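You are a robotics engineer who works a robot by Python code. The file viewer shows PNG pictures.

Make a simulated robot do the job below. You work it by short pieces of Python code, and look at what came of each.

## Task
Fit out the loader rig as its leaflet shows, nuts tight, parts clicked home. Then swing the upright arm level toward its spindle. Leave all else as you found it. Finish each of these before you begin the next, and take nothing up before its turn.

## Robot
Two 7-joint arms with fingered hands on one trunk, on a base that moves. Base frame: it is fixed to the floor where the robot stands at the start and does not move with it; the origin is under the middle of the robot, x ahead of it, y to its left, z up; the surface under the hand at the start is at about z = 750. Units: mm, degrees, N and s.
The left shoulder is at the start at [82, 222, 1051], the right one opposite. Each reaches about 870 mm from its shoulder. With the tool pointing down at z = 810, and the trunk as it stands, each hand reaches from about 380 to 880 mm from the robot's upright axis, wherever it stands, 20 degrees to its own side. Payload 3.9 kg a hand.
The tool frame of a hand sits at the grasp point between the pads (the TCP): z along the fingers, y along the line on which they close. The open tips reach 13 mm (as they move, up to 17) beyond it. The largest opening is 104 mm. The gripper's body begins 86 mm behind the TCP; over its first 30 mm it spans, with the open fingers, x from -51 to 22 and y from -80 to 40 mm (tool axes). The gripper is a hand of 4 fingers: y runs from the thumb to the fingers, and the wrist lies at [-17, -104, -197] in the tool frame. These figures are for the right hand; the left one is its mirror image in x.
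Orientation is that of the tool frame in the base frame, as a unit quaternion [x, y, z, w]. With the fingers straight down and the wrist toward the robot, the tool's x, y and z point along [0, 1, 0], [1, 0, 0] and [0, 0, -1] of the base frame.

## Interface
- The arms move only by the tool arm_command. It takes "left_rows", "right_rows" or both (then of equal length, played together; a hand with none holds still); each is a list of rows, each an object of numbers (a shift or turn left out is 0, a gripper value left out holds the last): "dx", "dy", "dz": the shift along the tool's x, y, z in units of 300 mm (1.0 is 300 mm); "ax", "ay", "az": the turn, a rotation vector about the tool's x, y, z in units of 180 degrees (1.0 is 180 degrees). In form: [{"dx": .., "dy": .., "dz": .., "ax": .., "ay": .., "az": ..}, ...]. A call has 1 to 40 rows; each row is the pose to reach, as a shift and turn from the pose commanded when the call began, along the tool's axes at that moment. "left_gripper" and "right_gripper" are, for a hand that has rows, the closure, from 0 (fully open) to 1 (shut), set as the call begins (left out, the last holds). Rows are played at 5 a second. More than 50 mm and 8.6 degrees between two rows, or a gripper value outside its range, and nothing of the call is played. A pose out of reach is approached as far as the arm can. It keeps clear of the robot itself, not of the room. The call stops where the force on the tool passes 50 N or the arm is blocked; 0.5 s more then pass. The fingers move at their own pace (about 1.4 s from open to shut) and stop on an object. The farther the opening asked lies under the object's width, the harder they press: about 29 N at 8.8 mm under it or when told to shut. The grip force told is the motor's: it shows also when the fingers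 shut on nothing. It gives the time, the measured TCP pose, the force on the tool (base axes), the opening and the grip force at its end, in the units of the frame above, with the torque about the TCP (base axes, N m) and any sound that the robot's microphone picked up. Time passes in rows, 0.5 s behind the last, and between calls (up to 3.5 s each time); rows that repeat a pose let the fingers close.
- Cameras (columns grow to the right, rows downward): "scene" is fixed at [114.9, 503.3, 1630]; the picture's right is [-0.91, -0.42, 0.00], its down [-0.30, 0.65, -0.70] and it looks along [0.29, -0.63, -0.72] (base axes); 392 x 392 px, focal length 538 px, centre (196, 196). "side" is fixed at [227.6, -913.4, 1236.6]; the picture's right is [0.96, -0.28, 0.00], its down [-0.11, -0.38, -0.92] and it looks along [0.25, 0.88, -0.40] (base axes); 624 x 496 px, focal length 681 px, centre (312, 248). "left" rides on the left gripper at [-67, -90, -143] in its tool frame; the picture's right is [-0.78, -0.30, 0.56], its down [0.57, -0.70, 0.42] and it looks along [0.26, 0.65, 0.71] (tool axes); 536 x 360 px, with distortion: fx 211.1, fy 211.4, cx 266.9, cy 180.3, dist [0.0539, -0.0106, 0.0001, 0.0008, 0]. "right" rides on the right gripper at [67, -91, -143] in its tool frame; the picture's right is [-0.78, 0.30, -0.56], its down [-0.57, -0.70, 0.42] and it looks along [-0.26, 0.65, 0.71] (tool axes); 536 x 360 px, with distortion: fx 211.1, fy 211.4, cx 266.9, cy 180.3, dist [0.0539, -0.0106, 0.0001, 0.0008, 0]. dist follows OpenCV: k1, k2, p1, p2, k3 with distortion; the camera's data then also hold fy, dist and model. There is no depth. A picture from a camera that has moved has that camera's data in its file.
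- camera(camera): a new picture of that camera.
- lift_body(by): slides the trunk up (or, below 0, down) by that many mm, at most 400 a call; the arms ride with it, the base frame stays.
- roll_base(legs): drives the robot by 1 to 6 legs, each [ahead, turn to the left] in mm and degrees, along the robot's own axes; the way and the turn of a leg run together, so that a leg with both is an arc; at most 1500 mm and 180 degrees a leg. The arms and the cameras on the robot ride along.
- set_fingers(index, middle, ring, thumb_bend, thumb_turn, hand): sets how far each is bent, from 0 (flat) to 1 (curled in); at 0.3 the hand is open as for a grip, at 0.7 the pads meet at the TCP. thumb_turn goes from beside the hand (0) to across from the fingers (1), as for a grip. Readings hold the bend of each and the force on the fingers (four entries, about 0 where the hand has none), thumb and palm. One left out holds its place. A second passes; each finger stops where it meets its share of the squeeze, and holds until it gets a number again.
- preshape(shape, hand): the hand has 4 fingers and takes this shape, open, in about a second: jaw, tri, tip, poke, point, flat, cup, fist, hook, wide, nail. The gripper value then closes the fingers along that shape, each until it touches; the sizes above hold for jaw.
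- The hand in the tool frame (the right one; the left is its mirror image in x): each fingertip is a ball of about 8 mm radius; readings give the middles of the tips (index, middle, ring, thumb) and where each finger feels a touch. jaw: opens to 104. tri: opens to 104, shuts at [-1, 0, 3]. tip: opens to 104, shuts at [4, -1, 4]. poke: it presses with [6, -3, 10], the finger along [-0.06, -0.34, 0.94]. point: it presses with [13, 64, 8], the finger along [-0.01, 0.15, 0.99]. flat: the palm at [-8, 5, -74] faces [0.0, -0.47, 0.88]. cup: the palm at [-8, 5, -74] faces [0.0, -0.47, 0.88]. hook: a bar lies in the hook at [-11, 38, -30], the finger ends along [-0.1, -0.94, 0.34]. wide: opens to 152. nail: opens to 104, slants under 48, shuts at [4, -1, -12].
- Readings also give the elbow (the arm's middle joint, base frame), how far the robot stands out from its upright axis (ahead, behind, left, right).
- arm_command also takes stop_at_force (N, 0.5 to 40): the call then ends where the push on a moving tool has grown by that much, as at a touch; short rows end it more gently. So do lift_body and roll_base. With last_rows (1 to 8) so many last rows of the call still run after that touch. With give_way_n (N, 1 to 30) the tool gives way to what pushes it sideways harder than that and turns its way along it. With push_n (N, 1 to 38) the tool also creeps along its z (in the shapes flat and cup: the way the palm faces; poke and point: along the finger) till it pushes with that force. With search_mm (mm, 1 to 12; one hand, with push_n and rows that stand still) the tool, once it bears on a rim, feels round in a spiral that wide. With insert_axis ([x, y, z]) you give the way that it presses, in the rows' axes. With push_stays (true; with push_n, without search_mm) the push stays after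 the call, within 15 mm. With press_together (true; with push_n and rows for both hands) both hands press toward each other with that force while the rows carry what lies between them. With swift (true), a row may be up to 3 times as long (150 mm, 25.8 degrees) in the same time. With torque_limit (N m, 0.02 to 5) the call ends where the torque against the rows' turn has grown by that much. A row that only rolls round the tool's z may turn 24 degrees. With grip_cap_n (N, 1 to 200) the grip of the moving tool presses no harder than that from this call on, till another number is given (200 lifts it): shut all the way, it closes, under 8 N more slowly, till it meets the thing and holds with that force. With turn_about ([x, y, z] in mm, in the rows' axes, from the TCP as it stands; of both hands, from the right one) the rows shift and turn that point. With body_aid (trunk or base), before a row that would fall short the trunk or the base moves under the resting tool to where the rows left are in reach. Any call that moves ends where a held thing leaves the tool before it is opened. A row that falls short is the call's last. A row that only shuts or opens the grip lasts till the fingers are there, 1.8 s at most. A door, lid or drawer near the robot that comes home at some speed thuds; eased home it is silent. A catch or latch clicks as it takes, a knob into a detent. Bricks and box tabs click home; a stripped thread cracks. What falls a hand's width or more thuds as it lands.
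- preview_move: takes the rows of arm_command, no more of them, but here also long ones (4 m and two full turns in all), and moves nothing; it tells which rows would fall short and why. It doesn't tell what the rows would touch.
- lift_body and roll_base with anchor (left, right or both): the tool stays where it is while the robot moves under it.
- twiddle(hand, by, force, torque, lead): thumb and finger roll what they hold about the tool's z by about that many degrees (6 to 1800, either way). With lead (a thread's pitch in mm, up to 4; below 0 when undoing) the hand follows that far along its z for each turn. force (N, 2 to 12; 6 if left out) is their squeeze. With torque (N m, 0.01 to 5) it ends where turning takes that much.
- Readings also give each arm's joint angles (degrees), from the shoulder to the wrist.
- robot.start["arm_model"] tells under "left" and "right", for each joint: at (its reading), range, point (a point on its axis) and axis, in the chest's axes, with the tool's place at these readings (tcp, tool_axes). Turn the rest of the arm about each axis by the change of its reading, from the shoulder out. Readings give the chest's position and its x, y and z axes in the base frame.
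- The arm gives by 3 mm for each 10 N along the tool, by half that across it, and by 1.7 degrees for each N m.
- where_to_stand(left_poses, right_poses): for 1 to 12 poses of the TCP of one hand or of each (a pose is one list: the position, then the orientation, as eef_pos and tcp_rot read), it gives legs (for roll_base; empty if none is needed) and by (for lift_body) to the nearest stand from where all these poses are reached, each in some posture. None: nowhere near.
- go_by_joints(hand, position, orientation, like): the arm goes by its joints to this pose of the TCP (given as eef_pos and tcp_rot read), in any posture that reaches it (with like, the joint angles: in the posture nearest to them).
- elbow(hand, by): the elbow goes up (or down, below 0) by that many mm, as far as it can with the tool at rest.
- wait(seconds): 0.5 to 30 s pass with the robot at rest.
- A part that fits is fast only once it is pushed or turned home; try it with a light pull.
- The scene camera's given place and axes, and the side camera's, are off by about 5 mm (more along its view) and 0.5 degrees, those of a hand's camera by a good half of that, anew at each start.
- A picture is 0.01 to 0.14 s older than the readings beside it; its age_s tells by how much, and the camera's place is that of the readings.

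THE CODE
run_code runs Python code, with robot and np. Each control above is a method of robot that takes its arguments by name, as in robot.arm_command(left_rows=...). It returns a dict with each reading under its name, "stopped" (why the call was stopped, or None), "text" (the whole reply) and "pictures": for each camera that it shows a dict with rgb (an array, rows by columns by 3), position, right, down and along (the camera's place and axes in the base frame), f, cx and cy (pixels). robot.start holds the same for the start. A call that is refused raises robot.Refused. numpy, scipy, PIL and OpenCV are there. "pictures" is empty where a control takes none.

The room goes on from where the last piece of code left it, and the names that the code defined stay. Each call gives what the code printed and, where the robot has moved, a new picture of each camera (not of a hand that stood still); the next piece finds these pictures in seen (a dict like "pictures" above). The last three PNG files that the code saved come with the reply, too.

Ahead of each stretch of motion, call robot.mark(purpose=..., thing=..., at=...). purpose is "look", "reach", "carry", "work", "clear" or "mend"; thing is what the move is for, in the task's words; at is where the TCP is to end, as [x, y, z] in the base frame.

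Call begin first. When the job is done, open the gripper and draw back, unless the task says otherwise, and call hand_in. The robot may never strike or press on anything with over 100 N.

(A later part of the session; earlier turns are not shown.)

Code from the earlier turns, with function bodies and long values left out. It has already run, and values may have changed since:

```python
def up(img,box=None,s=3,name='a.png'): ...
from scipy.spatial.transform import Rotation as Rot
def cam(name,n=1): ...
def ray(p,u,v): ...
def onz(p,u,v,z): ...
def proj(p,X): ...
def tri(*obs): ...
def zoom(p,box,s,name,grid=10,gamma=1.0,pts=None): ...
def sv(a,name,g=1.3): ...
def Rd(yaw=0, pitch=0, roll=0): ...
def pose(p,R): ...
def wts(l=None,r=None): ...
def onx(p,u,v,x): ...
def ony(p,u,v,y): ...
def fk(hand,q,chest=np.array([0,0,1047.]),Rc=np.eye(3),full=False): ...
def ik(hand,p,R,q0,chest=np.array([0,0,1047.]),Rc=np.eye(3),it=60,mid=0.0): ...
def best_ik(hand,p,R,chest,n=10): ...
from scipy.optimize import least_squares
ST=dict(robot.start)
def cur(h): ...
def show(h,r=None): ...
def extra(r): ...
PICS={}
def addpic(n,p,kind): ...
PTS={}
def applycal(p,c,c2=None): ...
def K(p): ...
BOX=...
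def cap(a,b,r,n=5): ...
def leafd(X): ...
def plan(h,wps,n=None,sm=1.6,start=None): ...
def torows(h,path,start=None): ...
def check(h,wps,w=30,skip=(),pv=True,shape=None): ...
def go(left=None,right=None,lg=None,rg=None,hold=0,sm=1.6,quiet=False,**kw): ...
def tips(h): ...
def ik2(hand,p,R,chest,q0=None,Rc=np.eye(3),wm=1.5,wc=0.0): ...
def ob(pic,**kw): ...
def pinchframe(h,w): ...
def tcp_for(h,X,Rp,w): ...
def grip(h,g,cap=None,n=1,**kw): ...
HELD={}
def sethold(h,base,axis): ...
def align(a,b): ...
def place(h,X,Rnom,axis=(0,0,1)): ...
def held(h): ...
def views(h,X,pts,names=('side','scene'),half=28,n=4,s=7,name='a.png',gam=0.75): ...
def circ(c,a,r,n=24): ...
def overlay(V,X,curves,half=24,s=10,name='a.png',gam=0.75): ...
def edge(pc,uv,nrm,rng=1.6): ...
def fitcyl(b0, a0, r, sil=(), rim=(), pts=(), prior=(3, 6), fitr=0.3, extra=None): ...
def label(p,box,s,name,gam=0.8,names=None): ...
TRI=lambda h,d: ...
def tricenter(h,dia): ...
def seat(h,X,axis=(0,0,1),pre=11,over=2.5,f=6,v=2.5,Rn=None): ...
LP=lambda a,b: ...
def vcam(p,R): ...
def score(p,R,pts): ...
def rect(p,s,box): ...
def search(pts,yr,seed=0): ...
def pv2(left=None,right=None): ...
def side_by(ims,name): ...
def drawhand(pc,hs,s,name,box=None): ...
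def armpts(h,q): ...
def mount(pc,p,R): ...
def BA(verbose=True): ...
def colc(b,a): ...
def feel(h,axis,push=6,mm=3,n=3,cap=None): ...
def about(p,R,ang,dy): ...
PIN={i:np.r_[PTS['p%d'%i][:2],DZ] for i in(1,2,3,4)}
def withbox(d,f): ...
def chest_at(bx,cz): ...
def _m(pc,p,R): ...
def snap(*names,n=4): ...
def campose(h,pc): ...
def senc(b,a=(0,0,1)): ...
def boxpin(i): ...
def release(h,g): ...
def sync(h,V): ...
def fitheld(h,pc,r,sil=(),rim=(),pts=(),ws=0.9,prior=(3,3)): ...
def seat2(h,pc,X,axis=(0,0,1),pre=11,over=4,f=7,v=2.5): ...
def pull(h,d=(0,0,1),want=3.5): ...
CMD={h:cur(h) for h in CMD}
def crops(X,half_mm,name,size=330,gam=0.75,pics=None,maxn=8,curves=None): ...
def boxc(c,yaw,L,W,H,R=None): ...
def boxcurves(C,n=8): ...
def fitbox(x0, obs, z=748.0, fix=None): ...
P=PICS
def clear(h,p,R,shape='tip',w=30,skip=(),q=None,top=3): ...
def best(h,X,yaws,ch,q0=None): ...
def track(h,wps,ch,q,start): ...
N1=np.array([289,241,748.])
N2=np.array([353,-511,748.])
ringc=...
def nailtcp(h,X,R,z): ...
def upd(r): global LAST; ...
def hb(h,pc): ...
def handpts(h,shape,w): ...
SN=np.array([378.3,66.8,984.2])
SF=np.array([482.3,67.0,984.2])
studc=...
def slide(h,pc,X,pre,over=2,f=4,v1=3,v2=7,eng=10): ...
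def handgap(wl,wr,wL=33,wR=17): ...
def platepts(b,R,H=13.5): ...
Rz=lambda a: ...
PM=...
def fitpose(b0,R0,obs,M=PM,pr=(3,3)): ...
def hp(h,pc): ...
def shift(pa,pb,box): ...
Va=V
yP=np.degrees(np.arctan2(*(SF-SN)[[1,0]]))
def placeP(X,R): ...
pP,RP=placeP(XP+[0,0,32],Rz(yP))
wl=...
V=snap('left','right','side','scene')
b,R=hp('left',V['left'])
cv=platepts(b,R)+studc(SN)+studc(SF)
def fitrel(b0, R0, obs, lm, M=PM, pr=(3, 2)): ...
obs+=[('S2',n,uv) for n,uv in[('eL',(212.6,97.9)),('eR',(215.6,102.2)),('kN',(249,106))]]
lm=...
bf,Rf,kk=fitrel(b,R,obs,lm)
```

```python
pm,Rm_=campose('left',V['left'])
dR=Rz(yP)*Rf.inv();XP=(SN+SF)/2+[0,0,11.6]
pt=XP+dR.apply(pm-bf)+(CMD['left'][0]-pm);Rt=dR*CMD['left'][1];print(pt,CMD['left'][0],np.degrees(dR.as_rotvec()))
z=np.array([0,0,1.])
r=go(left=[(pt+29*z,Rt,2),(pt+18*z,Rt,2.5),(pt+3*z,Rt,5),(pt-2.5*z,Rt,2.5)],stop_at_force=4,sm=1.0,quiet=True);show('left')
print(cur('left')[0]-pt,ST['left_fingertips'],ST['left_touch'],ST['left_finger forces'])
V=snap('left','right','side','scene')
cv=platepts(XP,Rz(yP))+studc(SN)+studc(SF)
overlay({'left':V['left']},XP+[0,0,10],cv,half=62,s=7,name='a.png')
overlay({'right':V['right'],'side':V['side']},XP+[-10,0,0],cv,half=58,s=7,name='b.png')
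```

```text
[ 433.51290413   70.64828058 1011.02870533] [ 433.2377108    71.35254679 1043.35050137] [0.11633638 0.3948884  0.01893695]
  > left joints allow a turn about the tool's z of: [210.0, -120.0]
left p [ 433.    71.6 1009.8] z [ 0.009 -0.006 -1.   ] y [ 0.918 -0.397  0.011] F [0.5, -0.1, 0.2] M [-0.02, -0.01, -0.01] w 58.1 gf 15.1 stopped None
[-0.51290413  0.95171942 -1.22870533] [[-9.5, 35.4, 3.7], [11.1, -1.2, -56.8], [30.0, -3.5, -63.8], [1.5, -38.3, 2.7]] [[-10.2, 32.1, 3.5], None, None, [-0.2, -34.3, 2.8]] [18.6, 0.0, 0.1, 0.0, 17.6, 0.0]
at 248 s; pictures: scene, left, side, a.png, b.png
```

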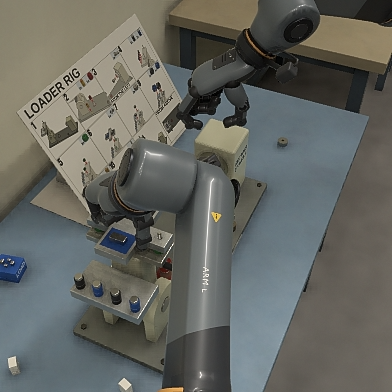

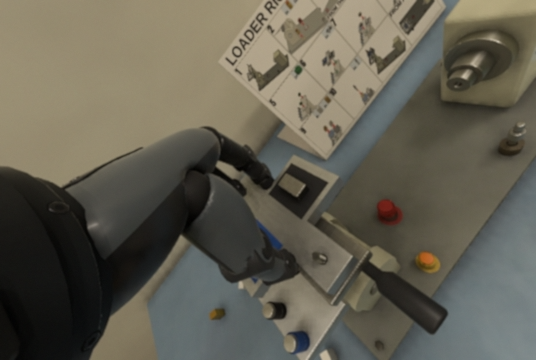

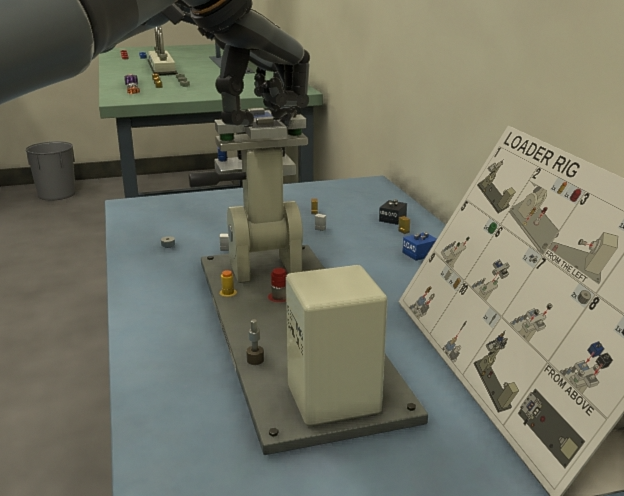

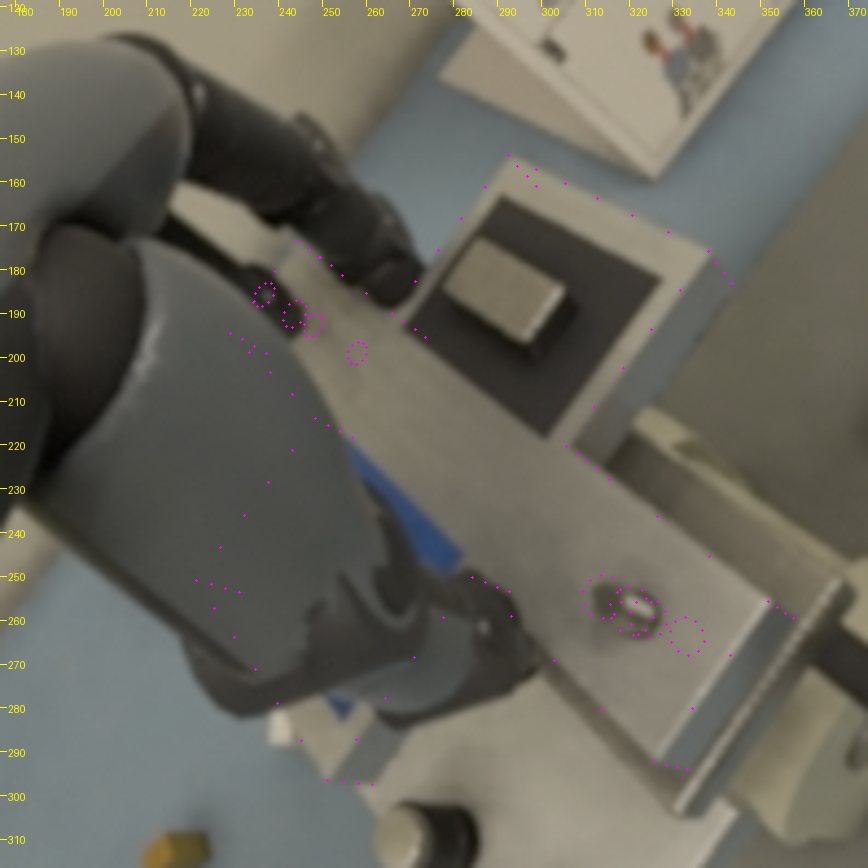

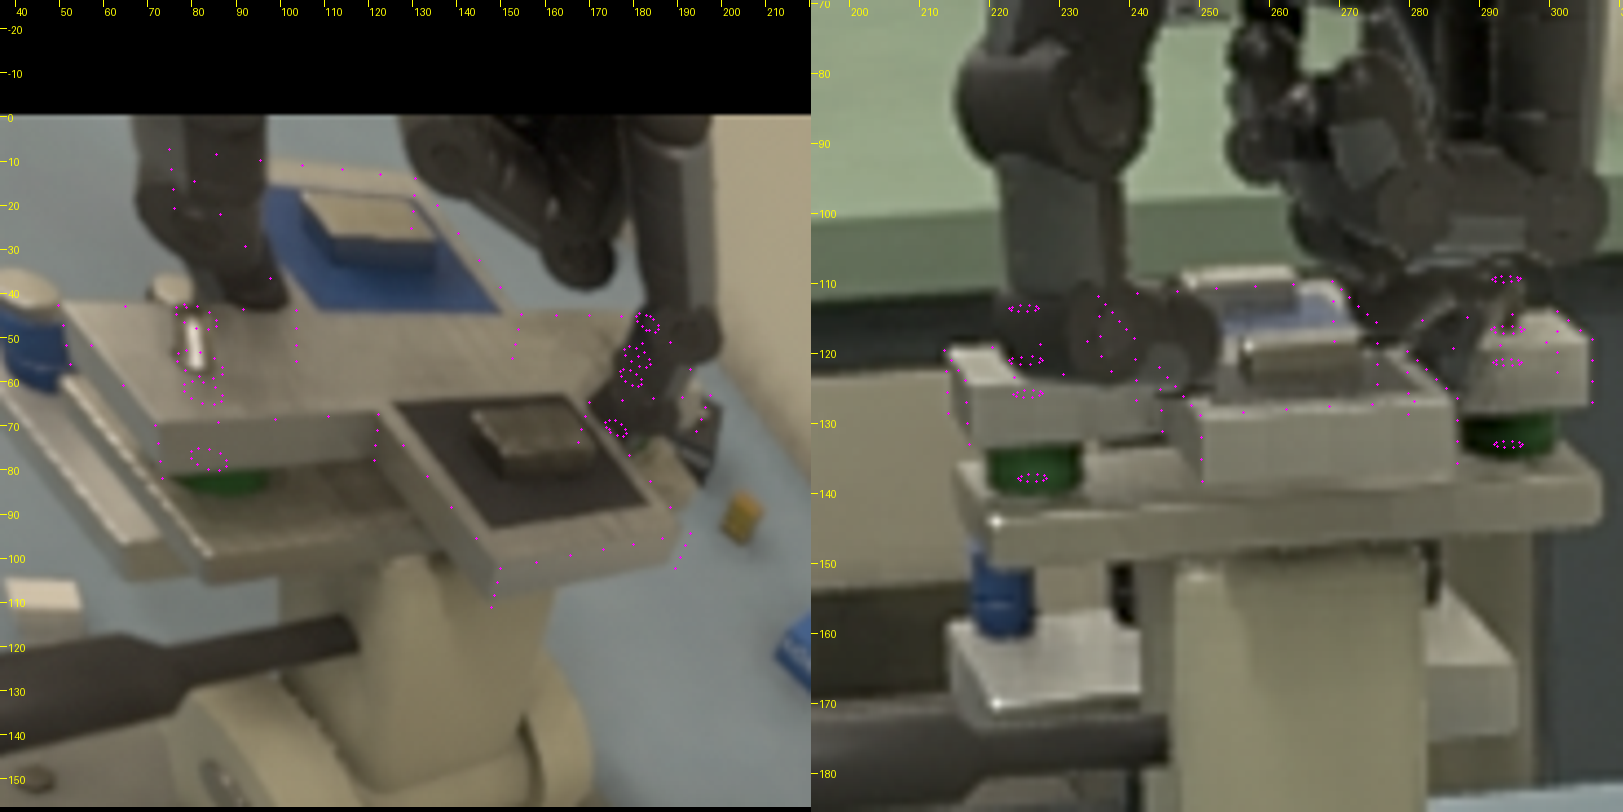

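```python
k=K(P['L17']);c=np.array([341.1,385.3,761.5])
for zz in(767,768.5):print(Rz(-8).apply(np.array([onz(k,u,v,zz) for u,v in[(293,195.5),(300,185.3),(318.7,195.7),(311.3,207.3)]])-c)[:,:2].round(1).tolist())
robot.mark(purpose='clear',thing='cross plate',at=[420,150,1070])
release('left',0.27)
BOX['bar']=((363,53,995),(497.5,81,1009.4));BOX['wing']=((403.8,10.4,995),(456.8,123.4,1009.4));BOX['keyB']=((417,94,1009),(444,110,1016));BOX['keyK']=((417,24,1009),(444,40,1016))
p0,R0=CMD['left']
wl=[(p0+[0,0,30],R0,16),((415,170,1065),R0)]
check('left',wl,w=76,skip=('table',),pv=False)
Rl=Rd(-65);Rr=Rd(-27)
pl=nailtcp('left',N1,Rl,766);pr=nailtcp('right',N2,Rr,766)
wl2=[((345,250,960),Rl),((300,245,830),Rl),(pl,Rl,25)]
wr2=[((370,-330,1030),Rd(-5)),((355,-490,880),Rr),(pr,Rr,30)]
check('left',wl+wl2,w=76,skip=('table',),pv=False);check('right',wr2,w=36,skip=('table',),pv=False)
pv2(left=wl+wl2+[(pl-[0,0,21],Rl)],right=wr2+[(pr-[0,0,21],Rr)])
```

```text
[[14.1, -24.6], [14.2, -36.8], [-9.6, -36.9], [-10.1, -24.5]]
[[12.9, -24.5], [13.1, -36.6], [-10.5, -36.7], [-11.0, -24.4]]
left p [ 433.2   71.7 1007.8] z [ 0.006 -0.006 -1.   ] y [ 0.918 -0.397  0.008] F [0.0, -0.3, -0.7] M [-0.02, 0.0, -0.01] w 75.0 gf 0.1 stopped None
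   tips [[-11.0, 44.6, 3.7], [11.3, -3.4, -47.1], [30.4, -6.8, -55.1], [0.5, -47.0, 2.4]] ff [0.0, 0.0, 0.0, 0.0, 0.0, 0.1]
  > left joints allow a turn about the tool's z of: [210.0, -120.0]
left 6 rows; q end [ 40.  72. -34. 129.  62. -70.  39.] err 0.0 min margin 15 [(-3.0, 'bar', 0, [-7, 46, 4]), (2.8, 'wing', 0, [0, -46, 2]), (7.0, 'gF', 0, [-7, 46, 4]), (7.3, 'studF', 1, [-7, 46, 4])]
left 18 rows; q end [  1.  67. -34. 116.  76. -42. -39.] err 0.0 min margin 14 [(-3.0, 'bar', 0, [-7, 46, 4]), (2.8, 'wing', 0, [0, -46, 2]), (6.8, 'gF', 0, [-7, 46, 4]), (7.3, 'studF', 1, [-7, 46, 4])]
right 15 rows; q end [  17.   87.  -52.   85. -131.   26. -118.] err 0.0 min margin 20 [(74.9, 'head', 6, [8, 26, -12]), (128.5, 'plate', 13, [0, -52, -15]), (146.9, 'flange', 5, [8, 26, -12]), (152.5, 'wing', 0, [10, 48, -23])]
every row is in reach
at 250 s; pictures: scene, left, side
```

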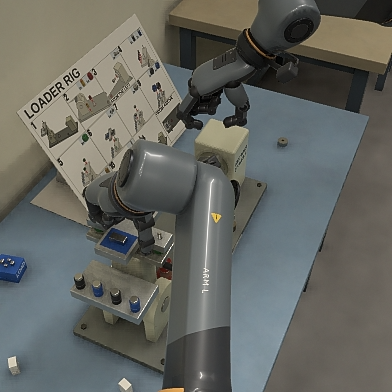

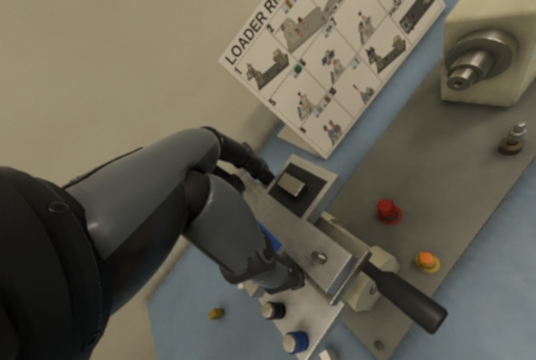

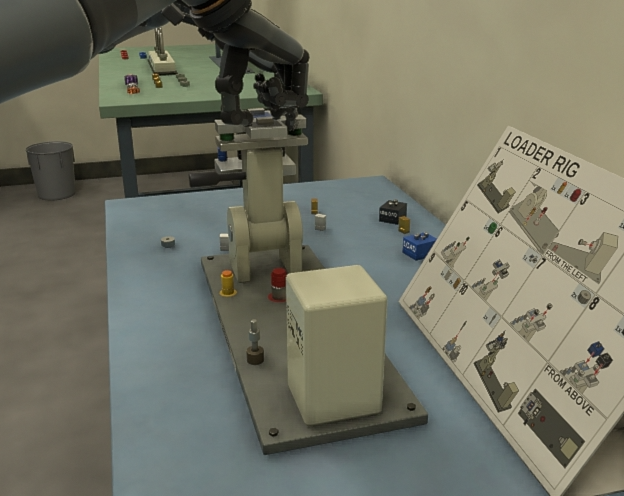

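```python
BOX['keyB']=((418,91,1009),(443,104,1016.5));BOX['keyK']=((418,30,1009),(443,43,1016.5))
r=go(left=wl,quiet=True)
robot.mark(purpose='reach',thing='nuts',at=[float(x) for x in pl-[0,0,20]])
r=upd(robot.preshape(shape='nail',hand='left'))
r=go(left=wl2,right=wr2,lg=0.645,rg=0.645)
V=snap('left','right','side','scene')
for h in('left','right'):print(h,ST[h+'_fingertips'],tips(h)[[0,3]].mean(0).round(1))
nutc=lambda b,a=(0,0,1):ringc(b,a,r=13,H=13.5,rh=3)
overlay({'left':V['left']},N1+[0,0,6],nutc(N1),half=20,s=15,name='a.png')
overlay({'right':V['right']},N2+[0,0,6],nutc(N2),half=20,s=15,name='b.png')
overlay({'scene':V['scene'],'side':V['side']},XP+[0,0,8],platepts(XP,Rz(yP))+studc(SN)+studc(SF),half=56,s=7,name='c.png')
```

```text
> left joints allow a turn about the tool's z of: [210.0, -130.0]
left p [291.9 241.6 766.2] z [-0.002 -0.    -1.   ] y [ 0.427 -0.904 -0.   ] F [0.4, 0.0, -0.5] M [0.02, -0.01, 0.0] w 37.3 gf 0.1 stopped None
   err [-1.3 -0.8  0.2] [-0.02  0.11  0.29] q [-2.3, 61.7, -29.4, 115.5, 73.4, -46.4, -40.1]
right p [ 351.3 -514.8  764.1] z [-0.002  0.003 -1.   ] y [ 0.89  -0.455 -0.003] F [0.2, 1.1, 0.2] M [-0.01, -0.01, 0.01] w 36.7 gf 0.0 stopped None
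   err [-0.1  0.3 -1.9] [ 0.2   0.12 -0.07] q [-4.7, 72.9, -18.8, 83.1, -131.8, 34.1, -137.8]
  > left joints allow a turn about the tool's z of: [180.0, -130.0]
  > right joints allow a turn about the tool's z of: [150.0, -10.0]
left [[-10.1, 24.8, -11.6], [11.1, -3.2, -45.8], [29.8, -7.0, -53.1], [-1.4, -26.8, -14.2]] [286.3 240.1 779.1]
right [[10.3, 26.3, -11.9], [-10.8, -2.9, -45.5], [-30.6, -7.5, -54.9], [1.2, -26.9, -13.3]] [ 353.7 -509.6  776.7]
at 256 s; pictures: scene, right, left, side, a.png, b.png, c.png
```

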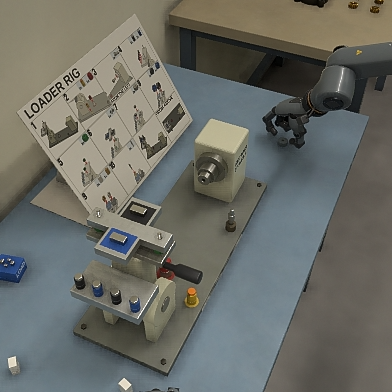

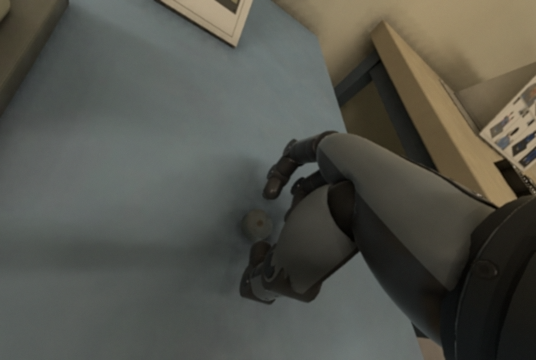

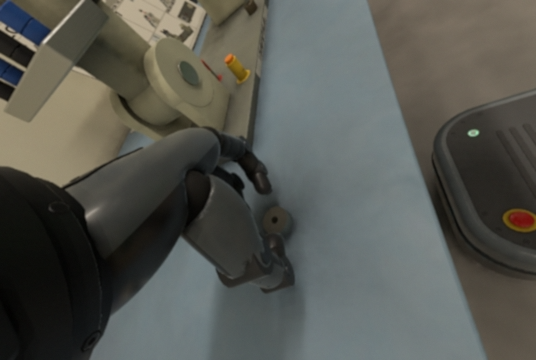

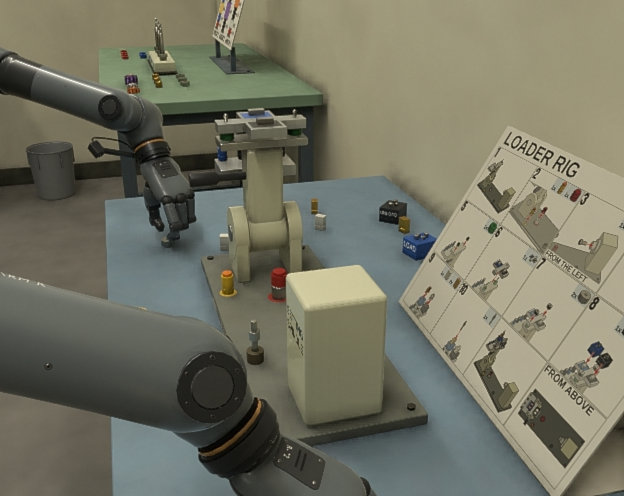

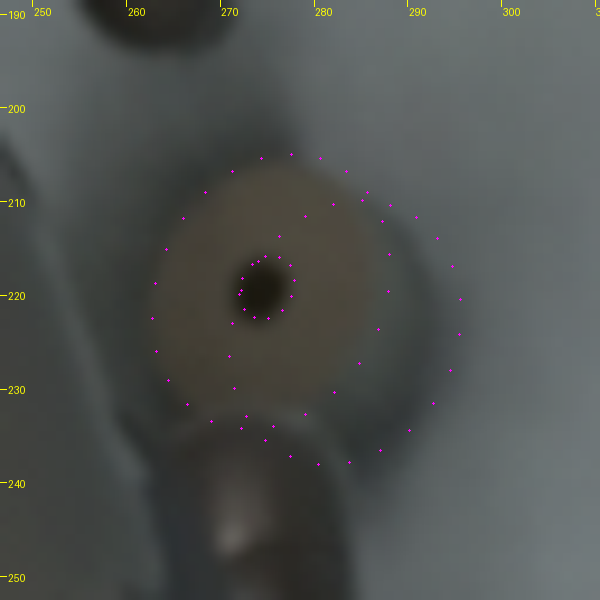

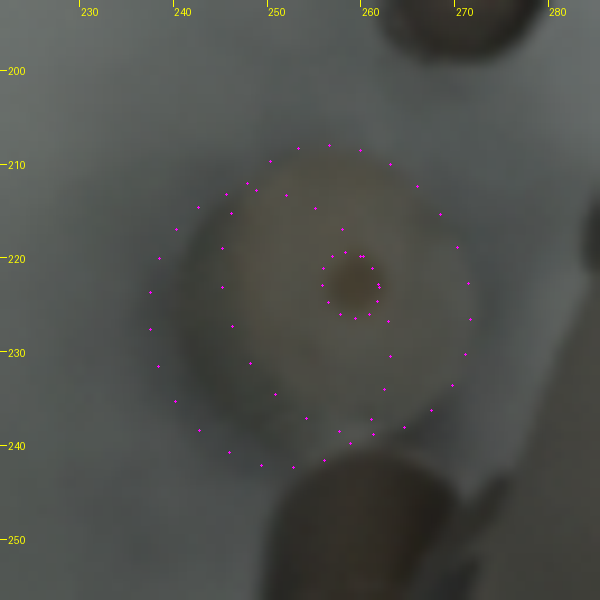

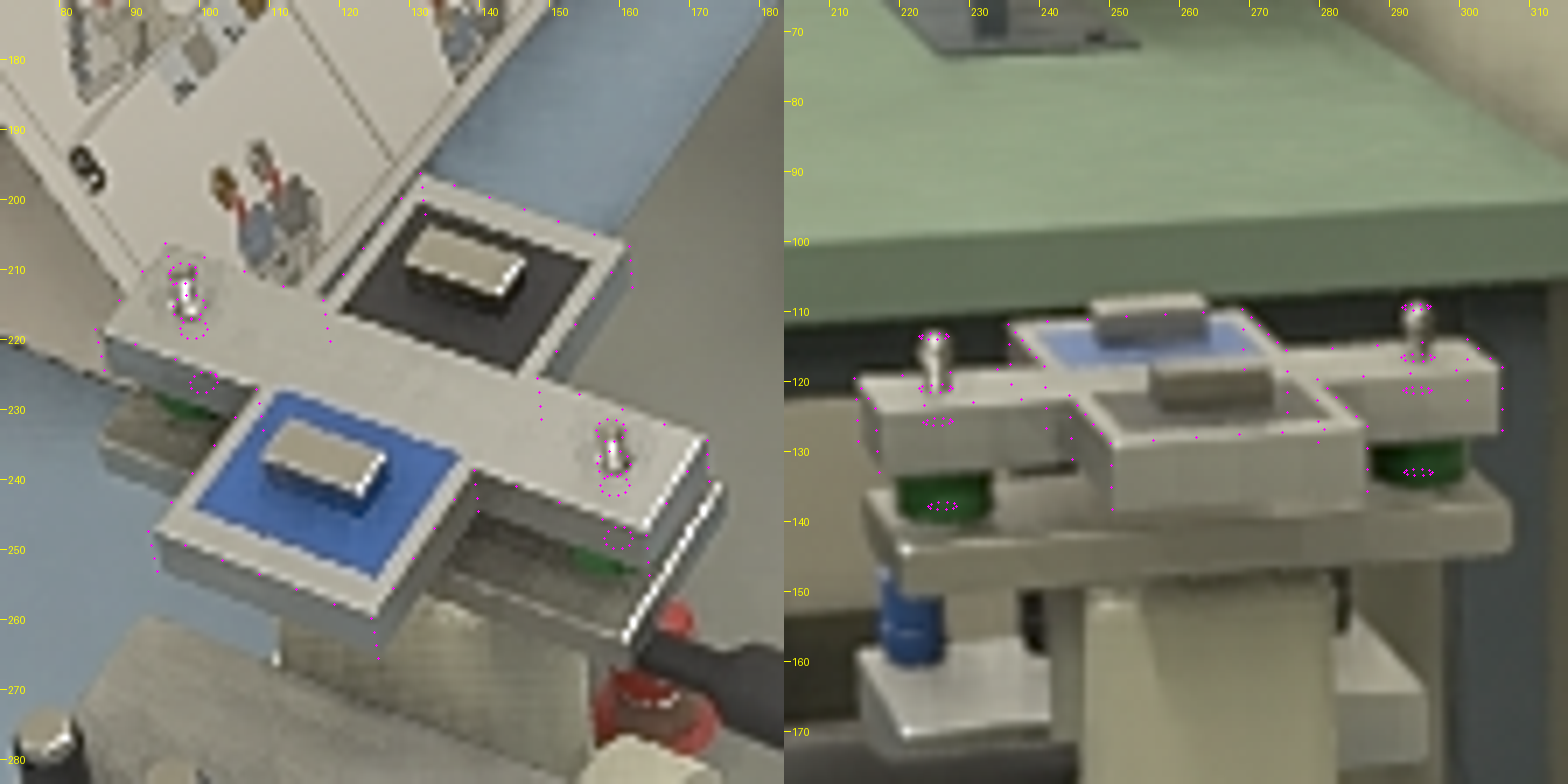

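```python
addpic('C3',V['scene'],'scene');addpic('S3',V['side'],'side');addpic('L19',V['left'],'left')
n1=onz(K(V['left']),274.2,219.5,761.5)-[0,0,13.5];n2=onz(K(V['right']),259.5,222.8,761.5)-[0,0,13.5];print(n1,n2)
n1=0.6*n1+0.4*N1;n2=0.6*n2+0.4*N2
sync('left',V);sync('right',V)
r=go(left=[(nailtcp('left',n1,Rl,758),Rl,8),(nailtcp('left',n1,Rl,749),Rl,6)],right=[(nailtcp('right',n2,Rr,758),Rr,8),(nailtcp('right',n2,Rr,749),Rr,6)],sm=0.8)
if max(abs(ST['left_force'][2]),abs(ST['right_force'][2]))<6:
    r=upd(robot.arm_command(left_rows=[dict(dx=0.0)]*3,right_rows=[dict(dx=0.0)]*3,push_n=3))
    for h in('left','right'):show(h)
    r=upd(robot.arm_command(left_rows=[dict(dx=0.0)]*5,right_rows=[dict(dx=0.0)]*5,left_gripper=1.0,right_gripper=1.0,grip_cap_n=7,push_n=3));extra(r)
for h in('left','right'):CMD[h]=cur(h);show(h);print(h,ST[h+'_fingertips'],tips(h).round(1)[[0,3]],tips(h)[[0,3]].mean(0).round(1),ST[h+'_touch'],ST[h+'_finger forces'])
V=snap('left','right')
nutc=lambda b,a=(0,0,1):ringc(b,a,r=12.3,H=13.3,rh=3)
overlay({'left':V['left']},n1+[0,0,6],nutc(n1),half=20,s=15,name='a.png',gam=0.6)
overlay({'right':V['right']},n2+[0,0,6],nutc(n2),half=20,s=15,name='b.png',gam=0.6)
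```

```text
[289.80131762 241.19799926 748.        ] [ 353.16492092 -511.60281471  748.        ]
left p [294.2 243.4 750.2] z [ 0.001 -0.004 -1.   ] y [ 0.42  -0.908  0.004] F [1.1, 0.0, 0.4] M [-0.02, 0.03, -0.01] w 37.3 gf 0.1 stopped None
   err [0.5 0.9 1.2] [-0.22 -0.05 -0.18] q [-1.4, 60.2, -30.7, 112.9, 73.7, -45.9, -42.4]
right p [ 351.6 -515.2  748.4] z [-0.001  0.002 -1.   ] y [ 0.89  -0.455 -0.002] F [0.1, -0.5, 0.8] M [0.02, -0.02, 0.01] w 36.7 gf 0.0 stopped None
   err [ 0.1  0.3 -0.6] [ 0.1   0.06 -0.07] q [-4.2, 70.6, -19.1, 81.2, -133.0, 33.4, -138.8]
  > left joints allow a turn about the tool's z of: [220.0, -120.0]
  > right joints allow a turn about the tool's z of: [140.0, -10.0]
left p [294.4 244.1 746. ] z [ 0.001 -0.004 -1.   ] y [ 0.42  -0.908  0.004] F [0.5, -0.5, 0.4] M [0.0, 0.0, -0.03] w 37.3 gf 0.0 stopped None
right p [ 352.2 -516.6  745.8] z [-0.002  0.003 -1.   ] y [ 0.89  -0.455 -0.003] F [-0.1, -0.2, 1.9] M [0.02, -0.01, -0.01] w 37.2 gf 0.0 stopped None
  > left joints allow a turn about the tool's z of: [220.0, -120.0]
  > right joints allow a turn about the tool's z of: [140.0, -10.0]
left p [293.1 242.8 745.2] z [ 0.001 -0.004 -1.   ] y [ 0.42  -0.908  0.004] F [-0.1, 0.3, 2.5] M [-0.03, 0.02, 0.01] w 19.9 gf 6.7 stopped None
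left [[-8.6, 15.3, -11.9], [10.9, -1.9, -57.8], [30.2, -4.7, -64.8], [-0.4, -19.2, -14.3]] [[291.7 225.3 757.2]
 [284.7 260.1 759.4]] [288.2 242.7 758.3] [[-6.6, 11.3, -11.9], None, None, [-2.7, -13.2, -13.2]] [8.3, 0.0, 0.1, 0.1, 9.0, 0.0]
right p [ 352.3 -515.1  745.1] z [-0.002  0.003 -1.   ] y [ 0.89  -0.455 -0.003] F [0.1, -0.4, 3.1] M [0.01, 0.01, -0.01] w 20.7 gf 6.4 stopped None
right [[8.7, 15.5, -11.6], [-10.9, -2.3, -56.8], [-29.7, -5.6, -63.3], [0.0, -18.4, -14.0]] [[ 370.1 -514.4  756.7]
 [ 335.9 -506.8  759.2]] [ 353.  -510.6  757.9] [[6.7, 10.6, -11.8], None, None, [2.4, -13.3, -11.1]] [7.1, 0.1, 0.0, 0.1, 8.3, 0.0]
at 261 s; pictures: scene, right, left, side, a.png, b.png
```

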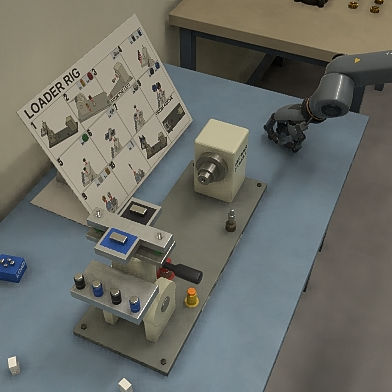

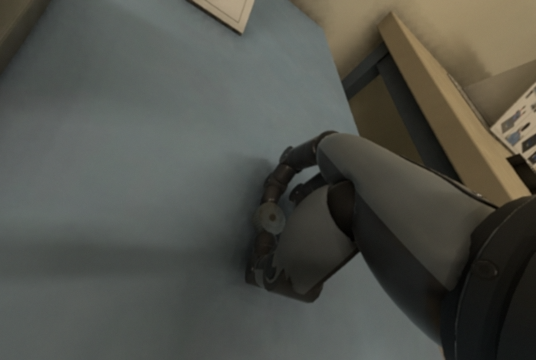

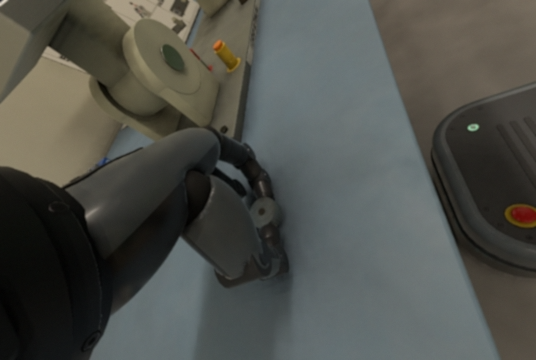

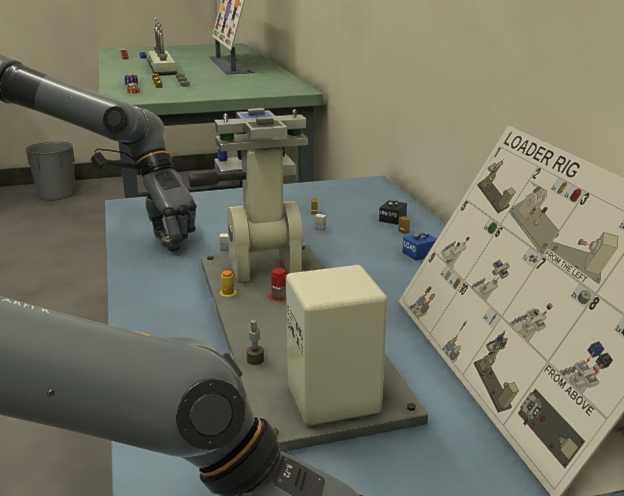

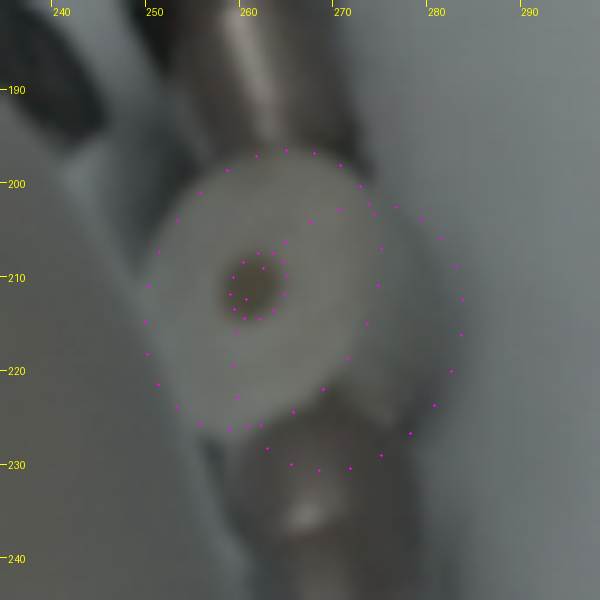

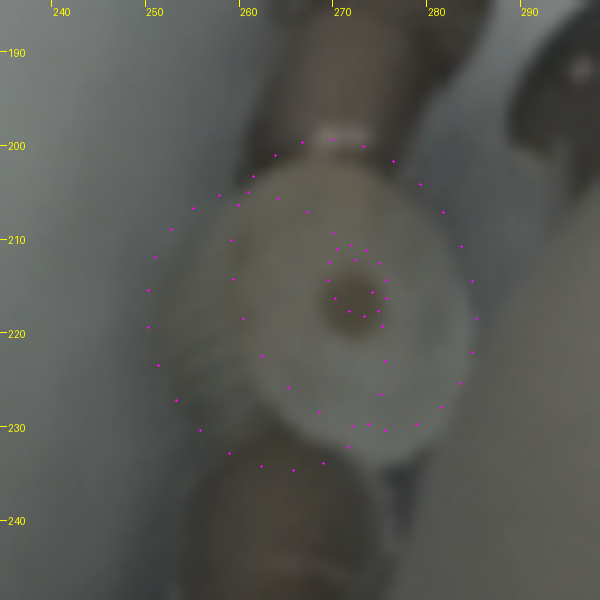

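```python
nl=onz(K(V['left']),261.1,211.2,761.4)-[0,0,13.4];nr=onz(K(V['right']),272.3,217.0,761.4)-[0,0,13.4]
for h,g in(('left',nl),('right',nr)):
    p,R=campose(h,V[h]);HELD[h]=dict(b=R.inv().apply(g-p),a=R.inv().apply([0,0,1.]));print(h,HELD[h])
Vn=V
pF,RF=place('left',SF+[0,0,44],Rd(-68))
wl=[(CMD['left'][0]+[0,0,24],CMD['left'][1],10),((305,245,850),Rd(-66),36),((350,245,1030),Rd(-68),40),((450,140,1062),RF,40),(pF+[0,4,14],RF,25),(pF,RF,8)]
wr=[(CMD['right'][0]+[0,0,24],CMD['right'][1],10),((350,-490,880),Rd(-24),36),((350,-340,1030),Rd(-3),40),((370,-170,1070),Rd(15),40)]
check('left',wl,w=20,skip=('table',),pv=False);check('right',wr,w=20,skip=('table',),pv=False)
if pv2(left=wl,right=wr):
    robot.mark(purpose='carry',thing='nuts',at=[float(x) for x in pF-[0,0,10]])
    r=go(left=wl,right=wr,sm=2)
    V=snap('left','right','side','scene')
    for h in('left','right'):print(h,ST[h+'_fingertips'],ST[h+'_touch'],ST[h+'_finger forces'])
    studt=lambda S:[circ(S+[0,0,z],(0,0,1),3,10) for z in(25.2,36)]
    b,a=hb('left',V['left']);print(b,a)
    overlay({'left':V['left'],'side':V['side']},b+[0,0,-2],nutc(b,a)+studt(SF),half=20,s=16,name='a.png')
    overlay({'right':V['right']},b+[0,0,-2],nutc(b,a)+studt(SF),half=20,s=16,name='b.png')
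```

```text
left {'b': array([-3.72226264, -1.09355356, -2.82792203]), 'a': array([ 0.00147498,  0.00232047, -0.99999622])}
right {'b': array([ 4.37213502, -1.77603424, -3.55937055]), 'a': array([ 0.00183328, -0.00432541, -0.99998896])}
left 20 rows; q end [ 59.  49. -47.  97.  86. -67. -17.] err 0.0 min margin 18 [(12.3, 'studF', 19, [0, -18, -13]), (19.1, 'bar', 19, [0, -18, -13]), (21.4, 'wing', 19, [0, -44, -15]), (41.4, 'keyB', 15, [0, -18, -13])]
right 17 rows; q end [  48.   84.  -37.  121. -106.   67. -143.] err 0.0 min margin 22 [(79.0, 'head', 8, [8, 18, -12]), (126.0, 'plate', 0, [67, -91, -143]), (154.1, 'flange', 10, [8, 18, -12]), (170.9, 'wing', 16, [10, 40, -23])]
every row is in reach
left p [ 487.1   65.3 1022.3] z [ 0.002  0.002 -1.   ] y [ 0.369 -0.929 -0.002] F [0.7, 0.8, -0.3] M [0.02, -0.02, 0.01] w 19.3 gf 7.1 stopped None
   err [ 0.9 -2.1 -3.1] [ 0.23  0.04 -0.32] q [53.8, 43.4, -39.4, 96.3, 79.6, -72.6, -17.5]
right p [ 367.6 -169.8 1067.1] z [ 0.003  0.    -1.   ] y [0.965 0.263 0.003] F [-0.7, 0.2, -0.4] M [0.0, 0.05, 0.0] w 20.2 gf 7.2 stopped None
   err [-2.4  0.2 -2.9] [ 0.02 -0.16  0.27] q [-34.5, 137.3, 34.0, 116.0, -79.1, 32.1, -142.6]
  > left joints allow a turn about the tool's z of: [90.0, -190.0]
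  > right joints allow a turn about the tool's z of: [50.0, -10.0]
left [[-9.0, 15.4, -12.4], [10.9, -1.9, -57.8], [30.2, -4.7, -64.8], [0.0, -19.2, -13.5]] [[-7.0, 10.9, -11.6], None, None, [-2.5, -12.4, -13.4]] [6.5, 0.0, 0.0, 0.1, 6.5, 0.0]
right [[8.7, 15.5, -11.6], [-10.9, -2.3, -56.8], [-29.7, -5.6, -63.3], [1.4, -18.6, -13.1]] [[7.8, 11.1, -11.7], None, None, [1.5, -12.4, -13.1]] [5.5, 0.0, 0.0, 0.0, 5.5, 0.0]
[ 483.82537198   65.42493089 1025.59627338] [-0.00063952 -0.00261341  0.99999638]
at 266 s; pictures: scene, right, left, side, a.png, b.png
```

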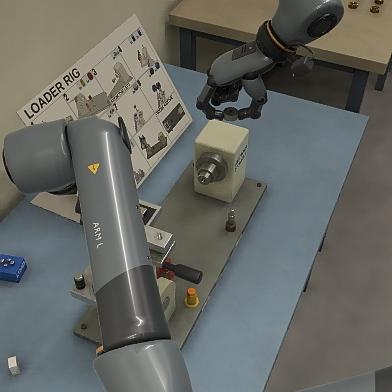

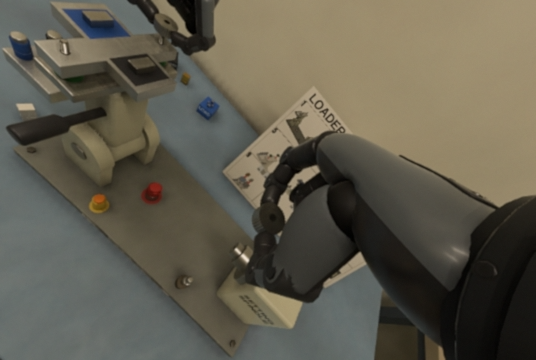

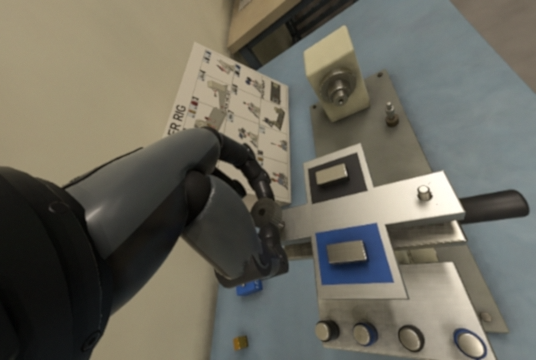

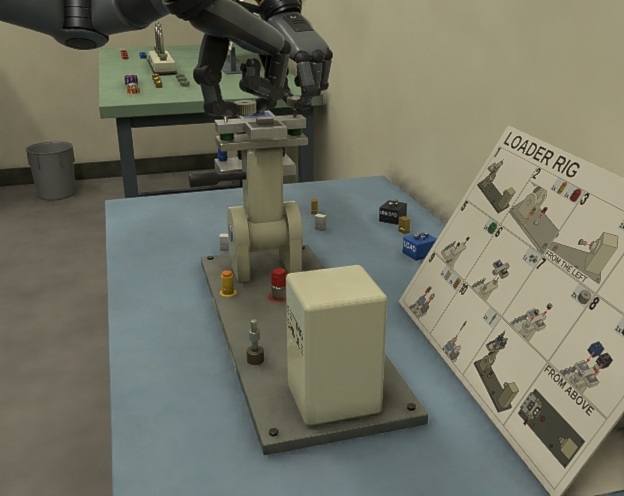

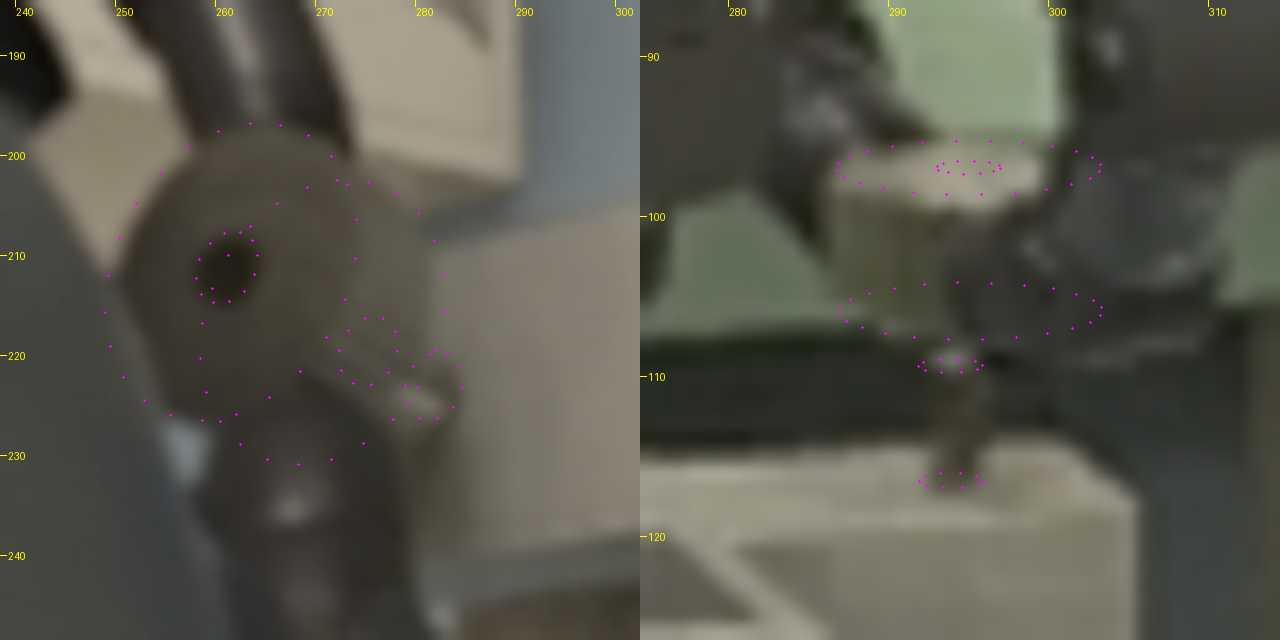

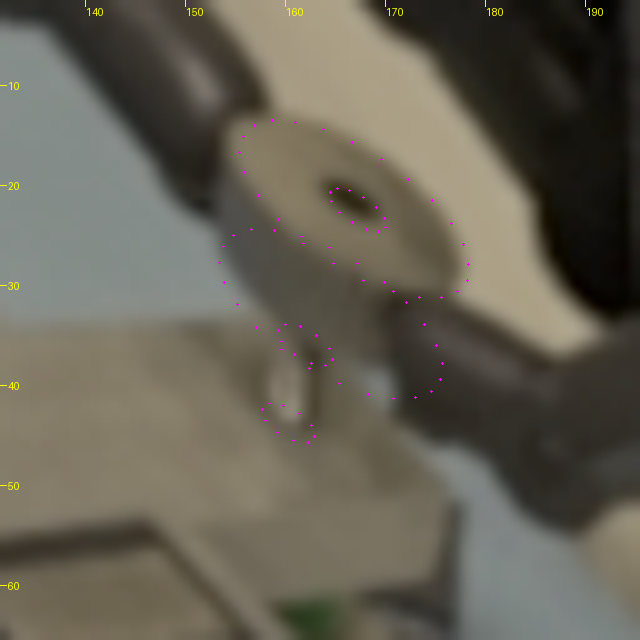

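```python
pm,Rm_=campose('left',V['left']);X=SF+[0.4,0,36];p,R=place('left',X,Rm_);dp=p-pm;print(dp.round(1))
p=CMD['left'][0]+dp;R=R*Rm_.inv()*CMD['left'][1]
robot.mark(purpose='work',thing='nut',at=[float(x) for x in p-[0,0,11]])
r=go(left=[(p+3*z,R,2),(p-7*z,R,1.8)],stop_at_force=3,sm=1.0,quiet=True);show('left')
b,a=held('left');print(b-SF,a,ST['left_fingertips'],ST['left_touch'])
V=snap('left','right','side')
b,a=hb('left',V['left']);print(b-SF,a)
overlay({'left':V['left'],'side':V['side']},b+[0,0,2],nutc(b,a)+studt(SF),half=20,s=16,name='a.png')
overlay({'right':V['right']},b+[0,0,2],nutc(b,a)+studt(SF),half=20,s=16,name='b.png')
```

```text
[-1.1  1.6 -5.4]
  > left joints allow a turn about the tool's z of: [90.0, -190.0]
left p [ 487.1   68.1 1010.6] z [ 0.002  0.002 -1.   ] y [ 0.369 -0.929 -0.002] F [0.4, -0.4, 0.5] M [-0.06, -0.01, 0.02] w 19.5 gf 6.6 stopped None
[ 0.9325483   0.73478049 29.22093488] [ 0.00063924 -0.00395236  0.99999199] [[-9.0, 15.4, -12.4], [10.9, -1.9, -57.8], [30.2, -4.7, -64.8], [-1.4, -19.1, -14.3]] [[-7.8, 11.1, -11.8], None, None, [-2.8, -13.1, -14.1]]
[ 1.09096182 -0.40260602 28.45845082] [-0.00079512 -0.00218219  0.9999973 ]
at 268 s; pictures: scene, left, side, a.png, b.png
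```

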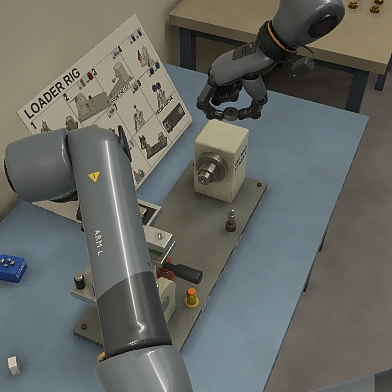

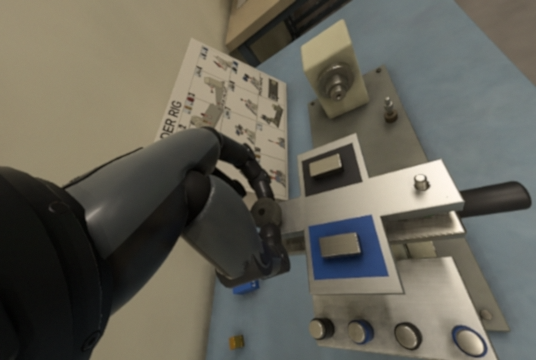

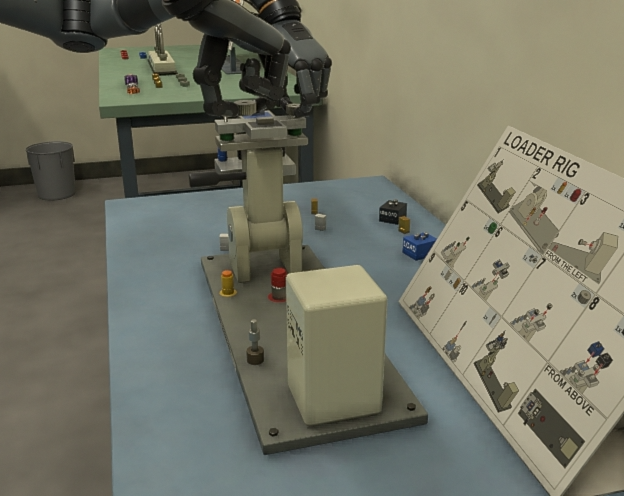

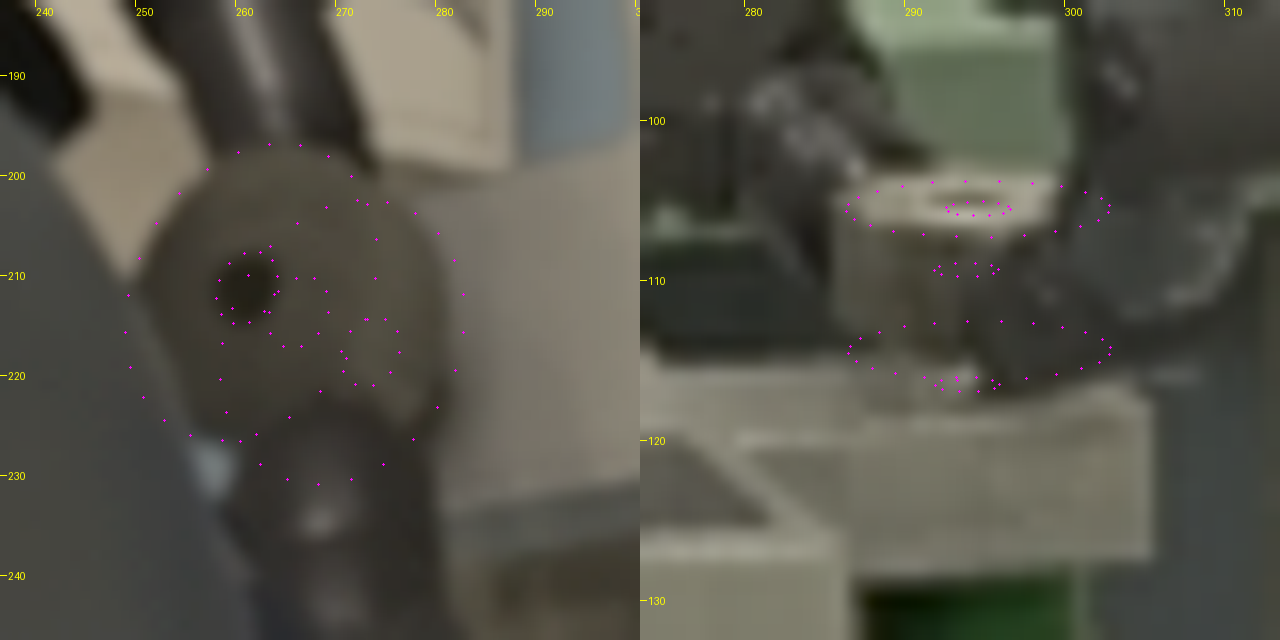

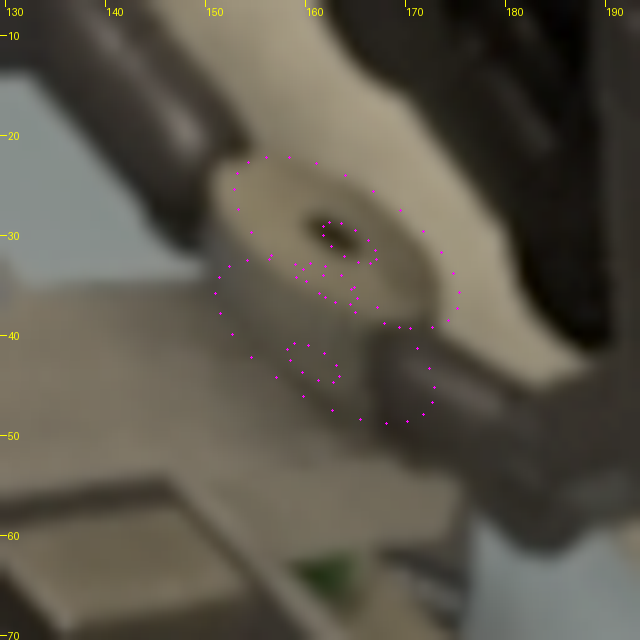

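```python
z0=cur('left')[0][2]
r=upd(robot.arm_command(left_rows=[dict(dx=0.0)]*3,push_n=2));CMD['left']=cur('left');show('left');extra(r)
b,a=held('left');print(b-SF,ST['left_fingertips'],ST['left_touch'],ST['left_finger forces'])
V=snap('left','right','side')
side_by([zoom(V['side'],(275,90,315,130),14,None,5,0.7),zoom(V['right'],(138,10,188,60),11.2,None,5,0.7)],'a.png')
```

```text
left p [ 486.9   68.  1010.1] z [ 0.002  0.002 -1.   ] y [ 0.369 -0.929 -0.002] F [2.3, 1.7, 1.9] M [-0.06, 0.03, -0.01] w 19.6 gf 7.6 stopped None
  > left joints allow a turn about the tool's z of: [90.0, -190.0]
[ 0.7325483   0.63478049 28.72093488] [[-9.0, 15.4, -12.4], [10.9, -1.9, -57.8], [30.2, -4.7, -64.8], [-1.4, -19.1, -14.3]] [[-7.2, 10.9, -12.0], None, None, [-2.9, -13.0, -13.5]] [7.8, 0.0, 0.0, 0.0, 8.9, 0.0]
at 269 s; pictures: scene, side, a.png
```

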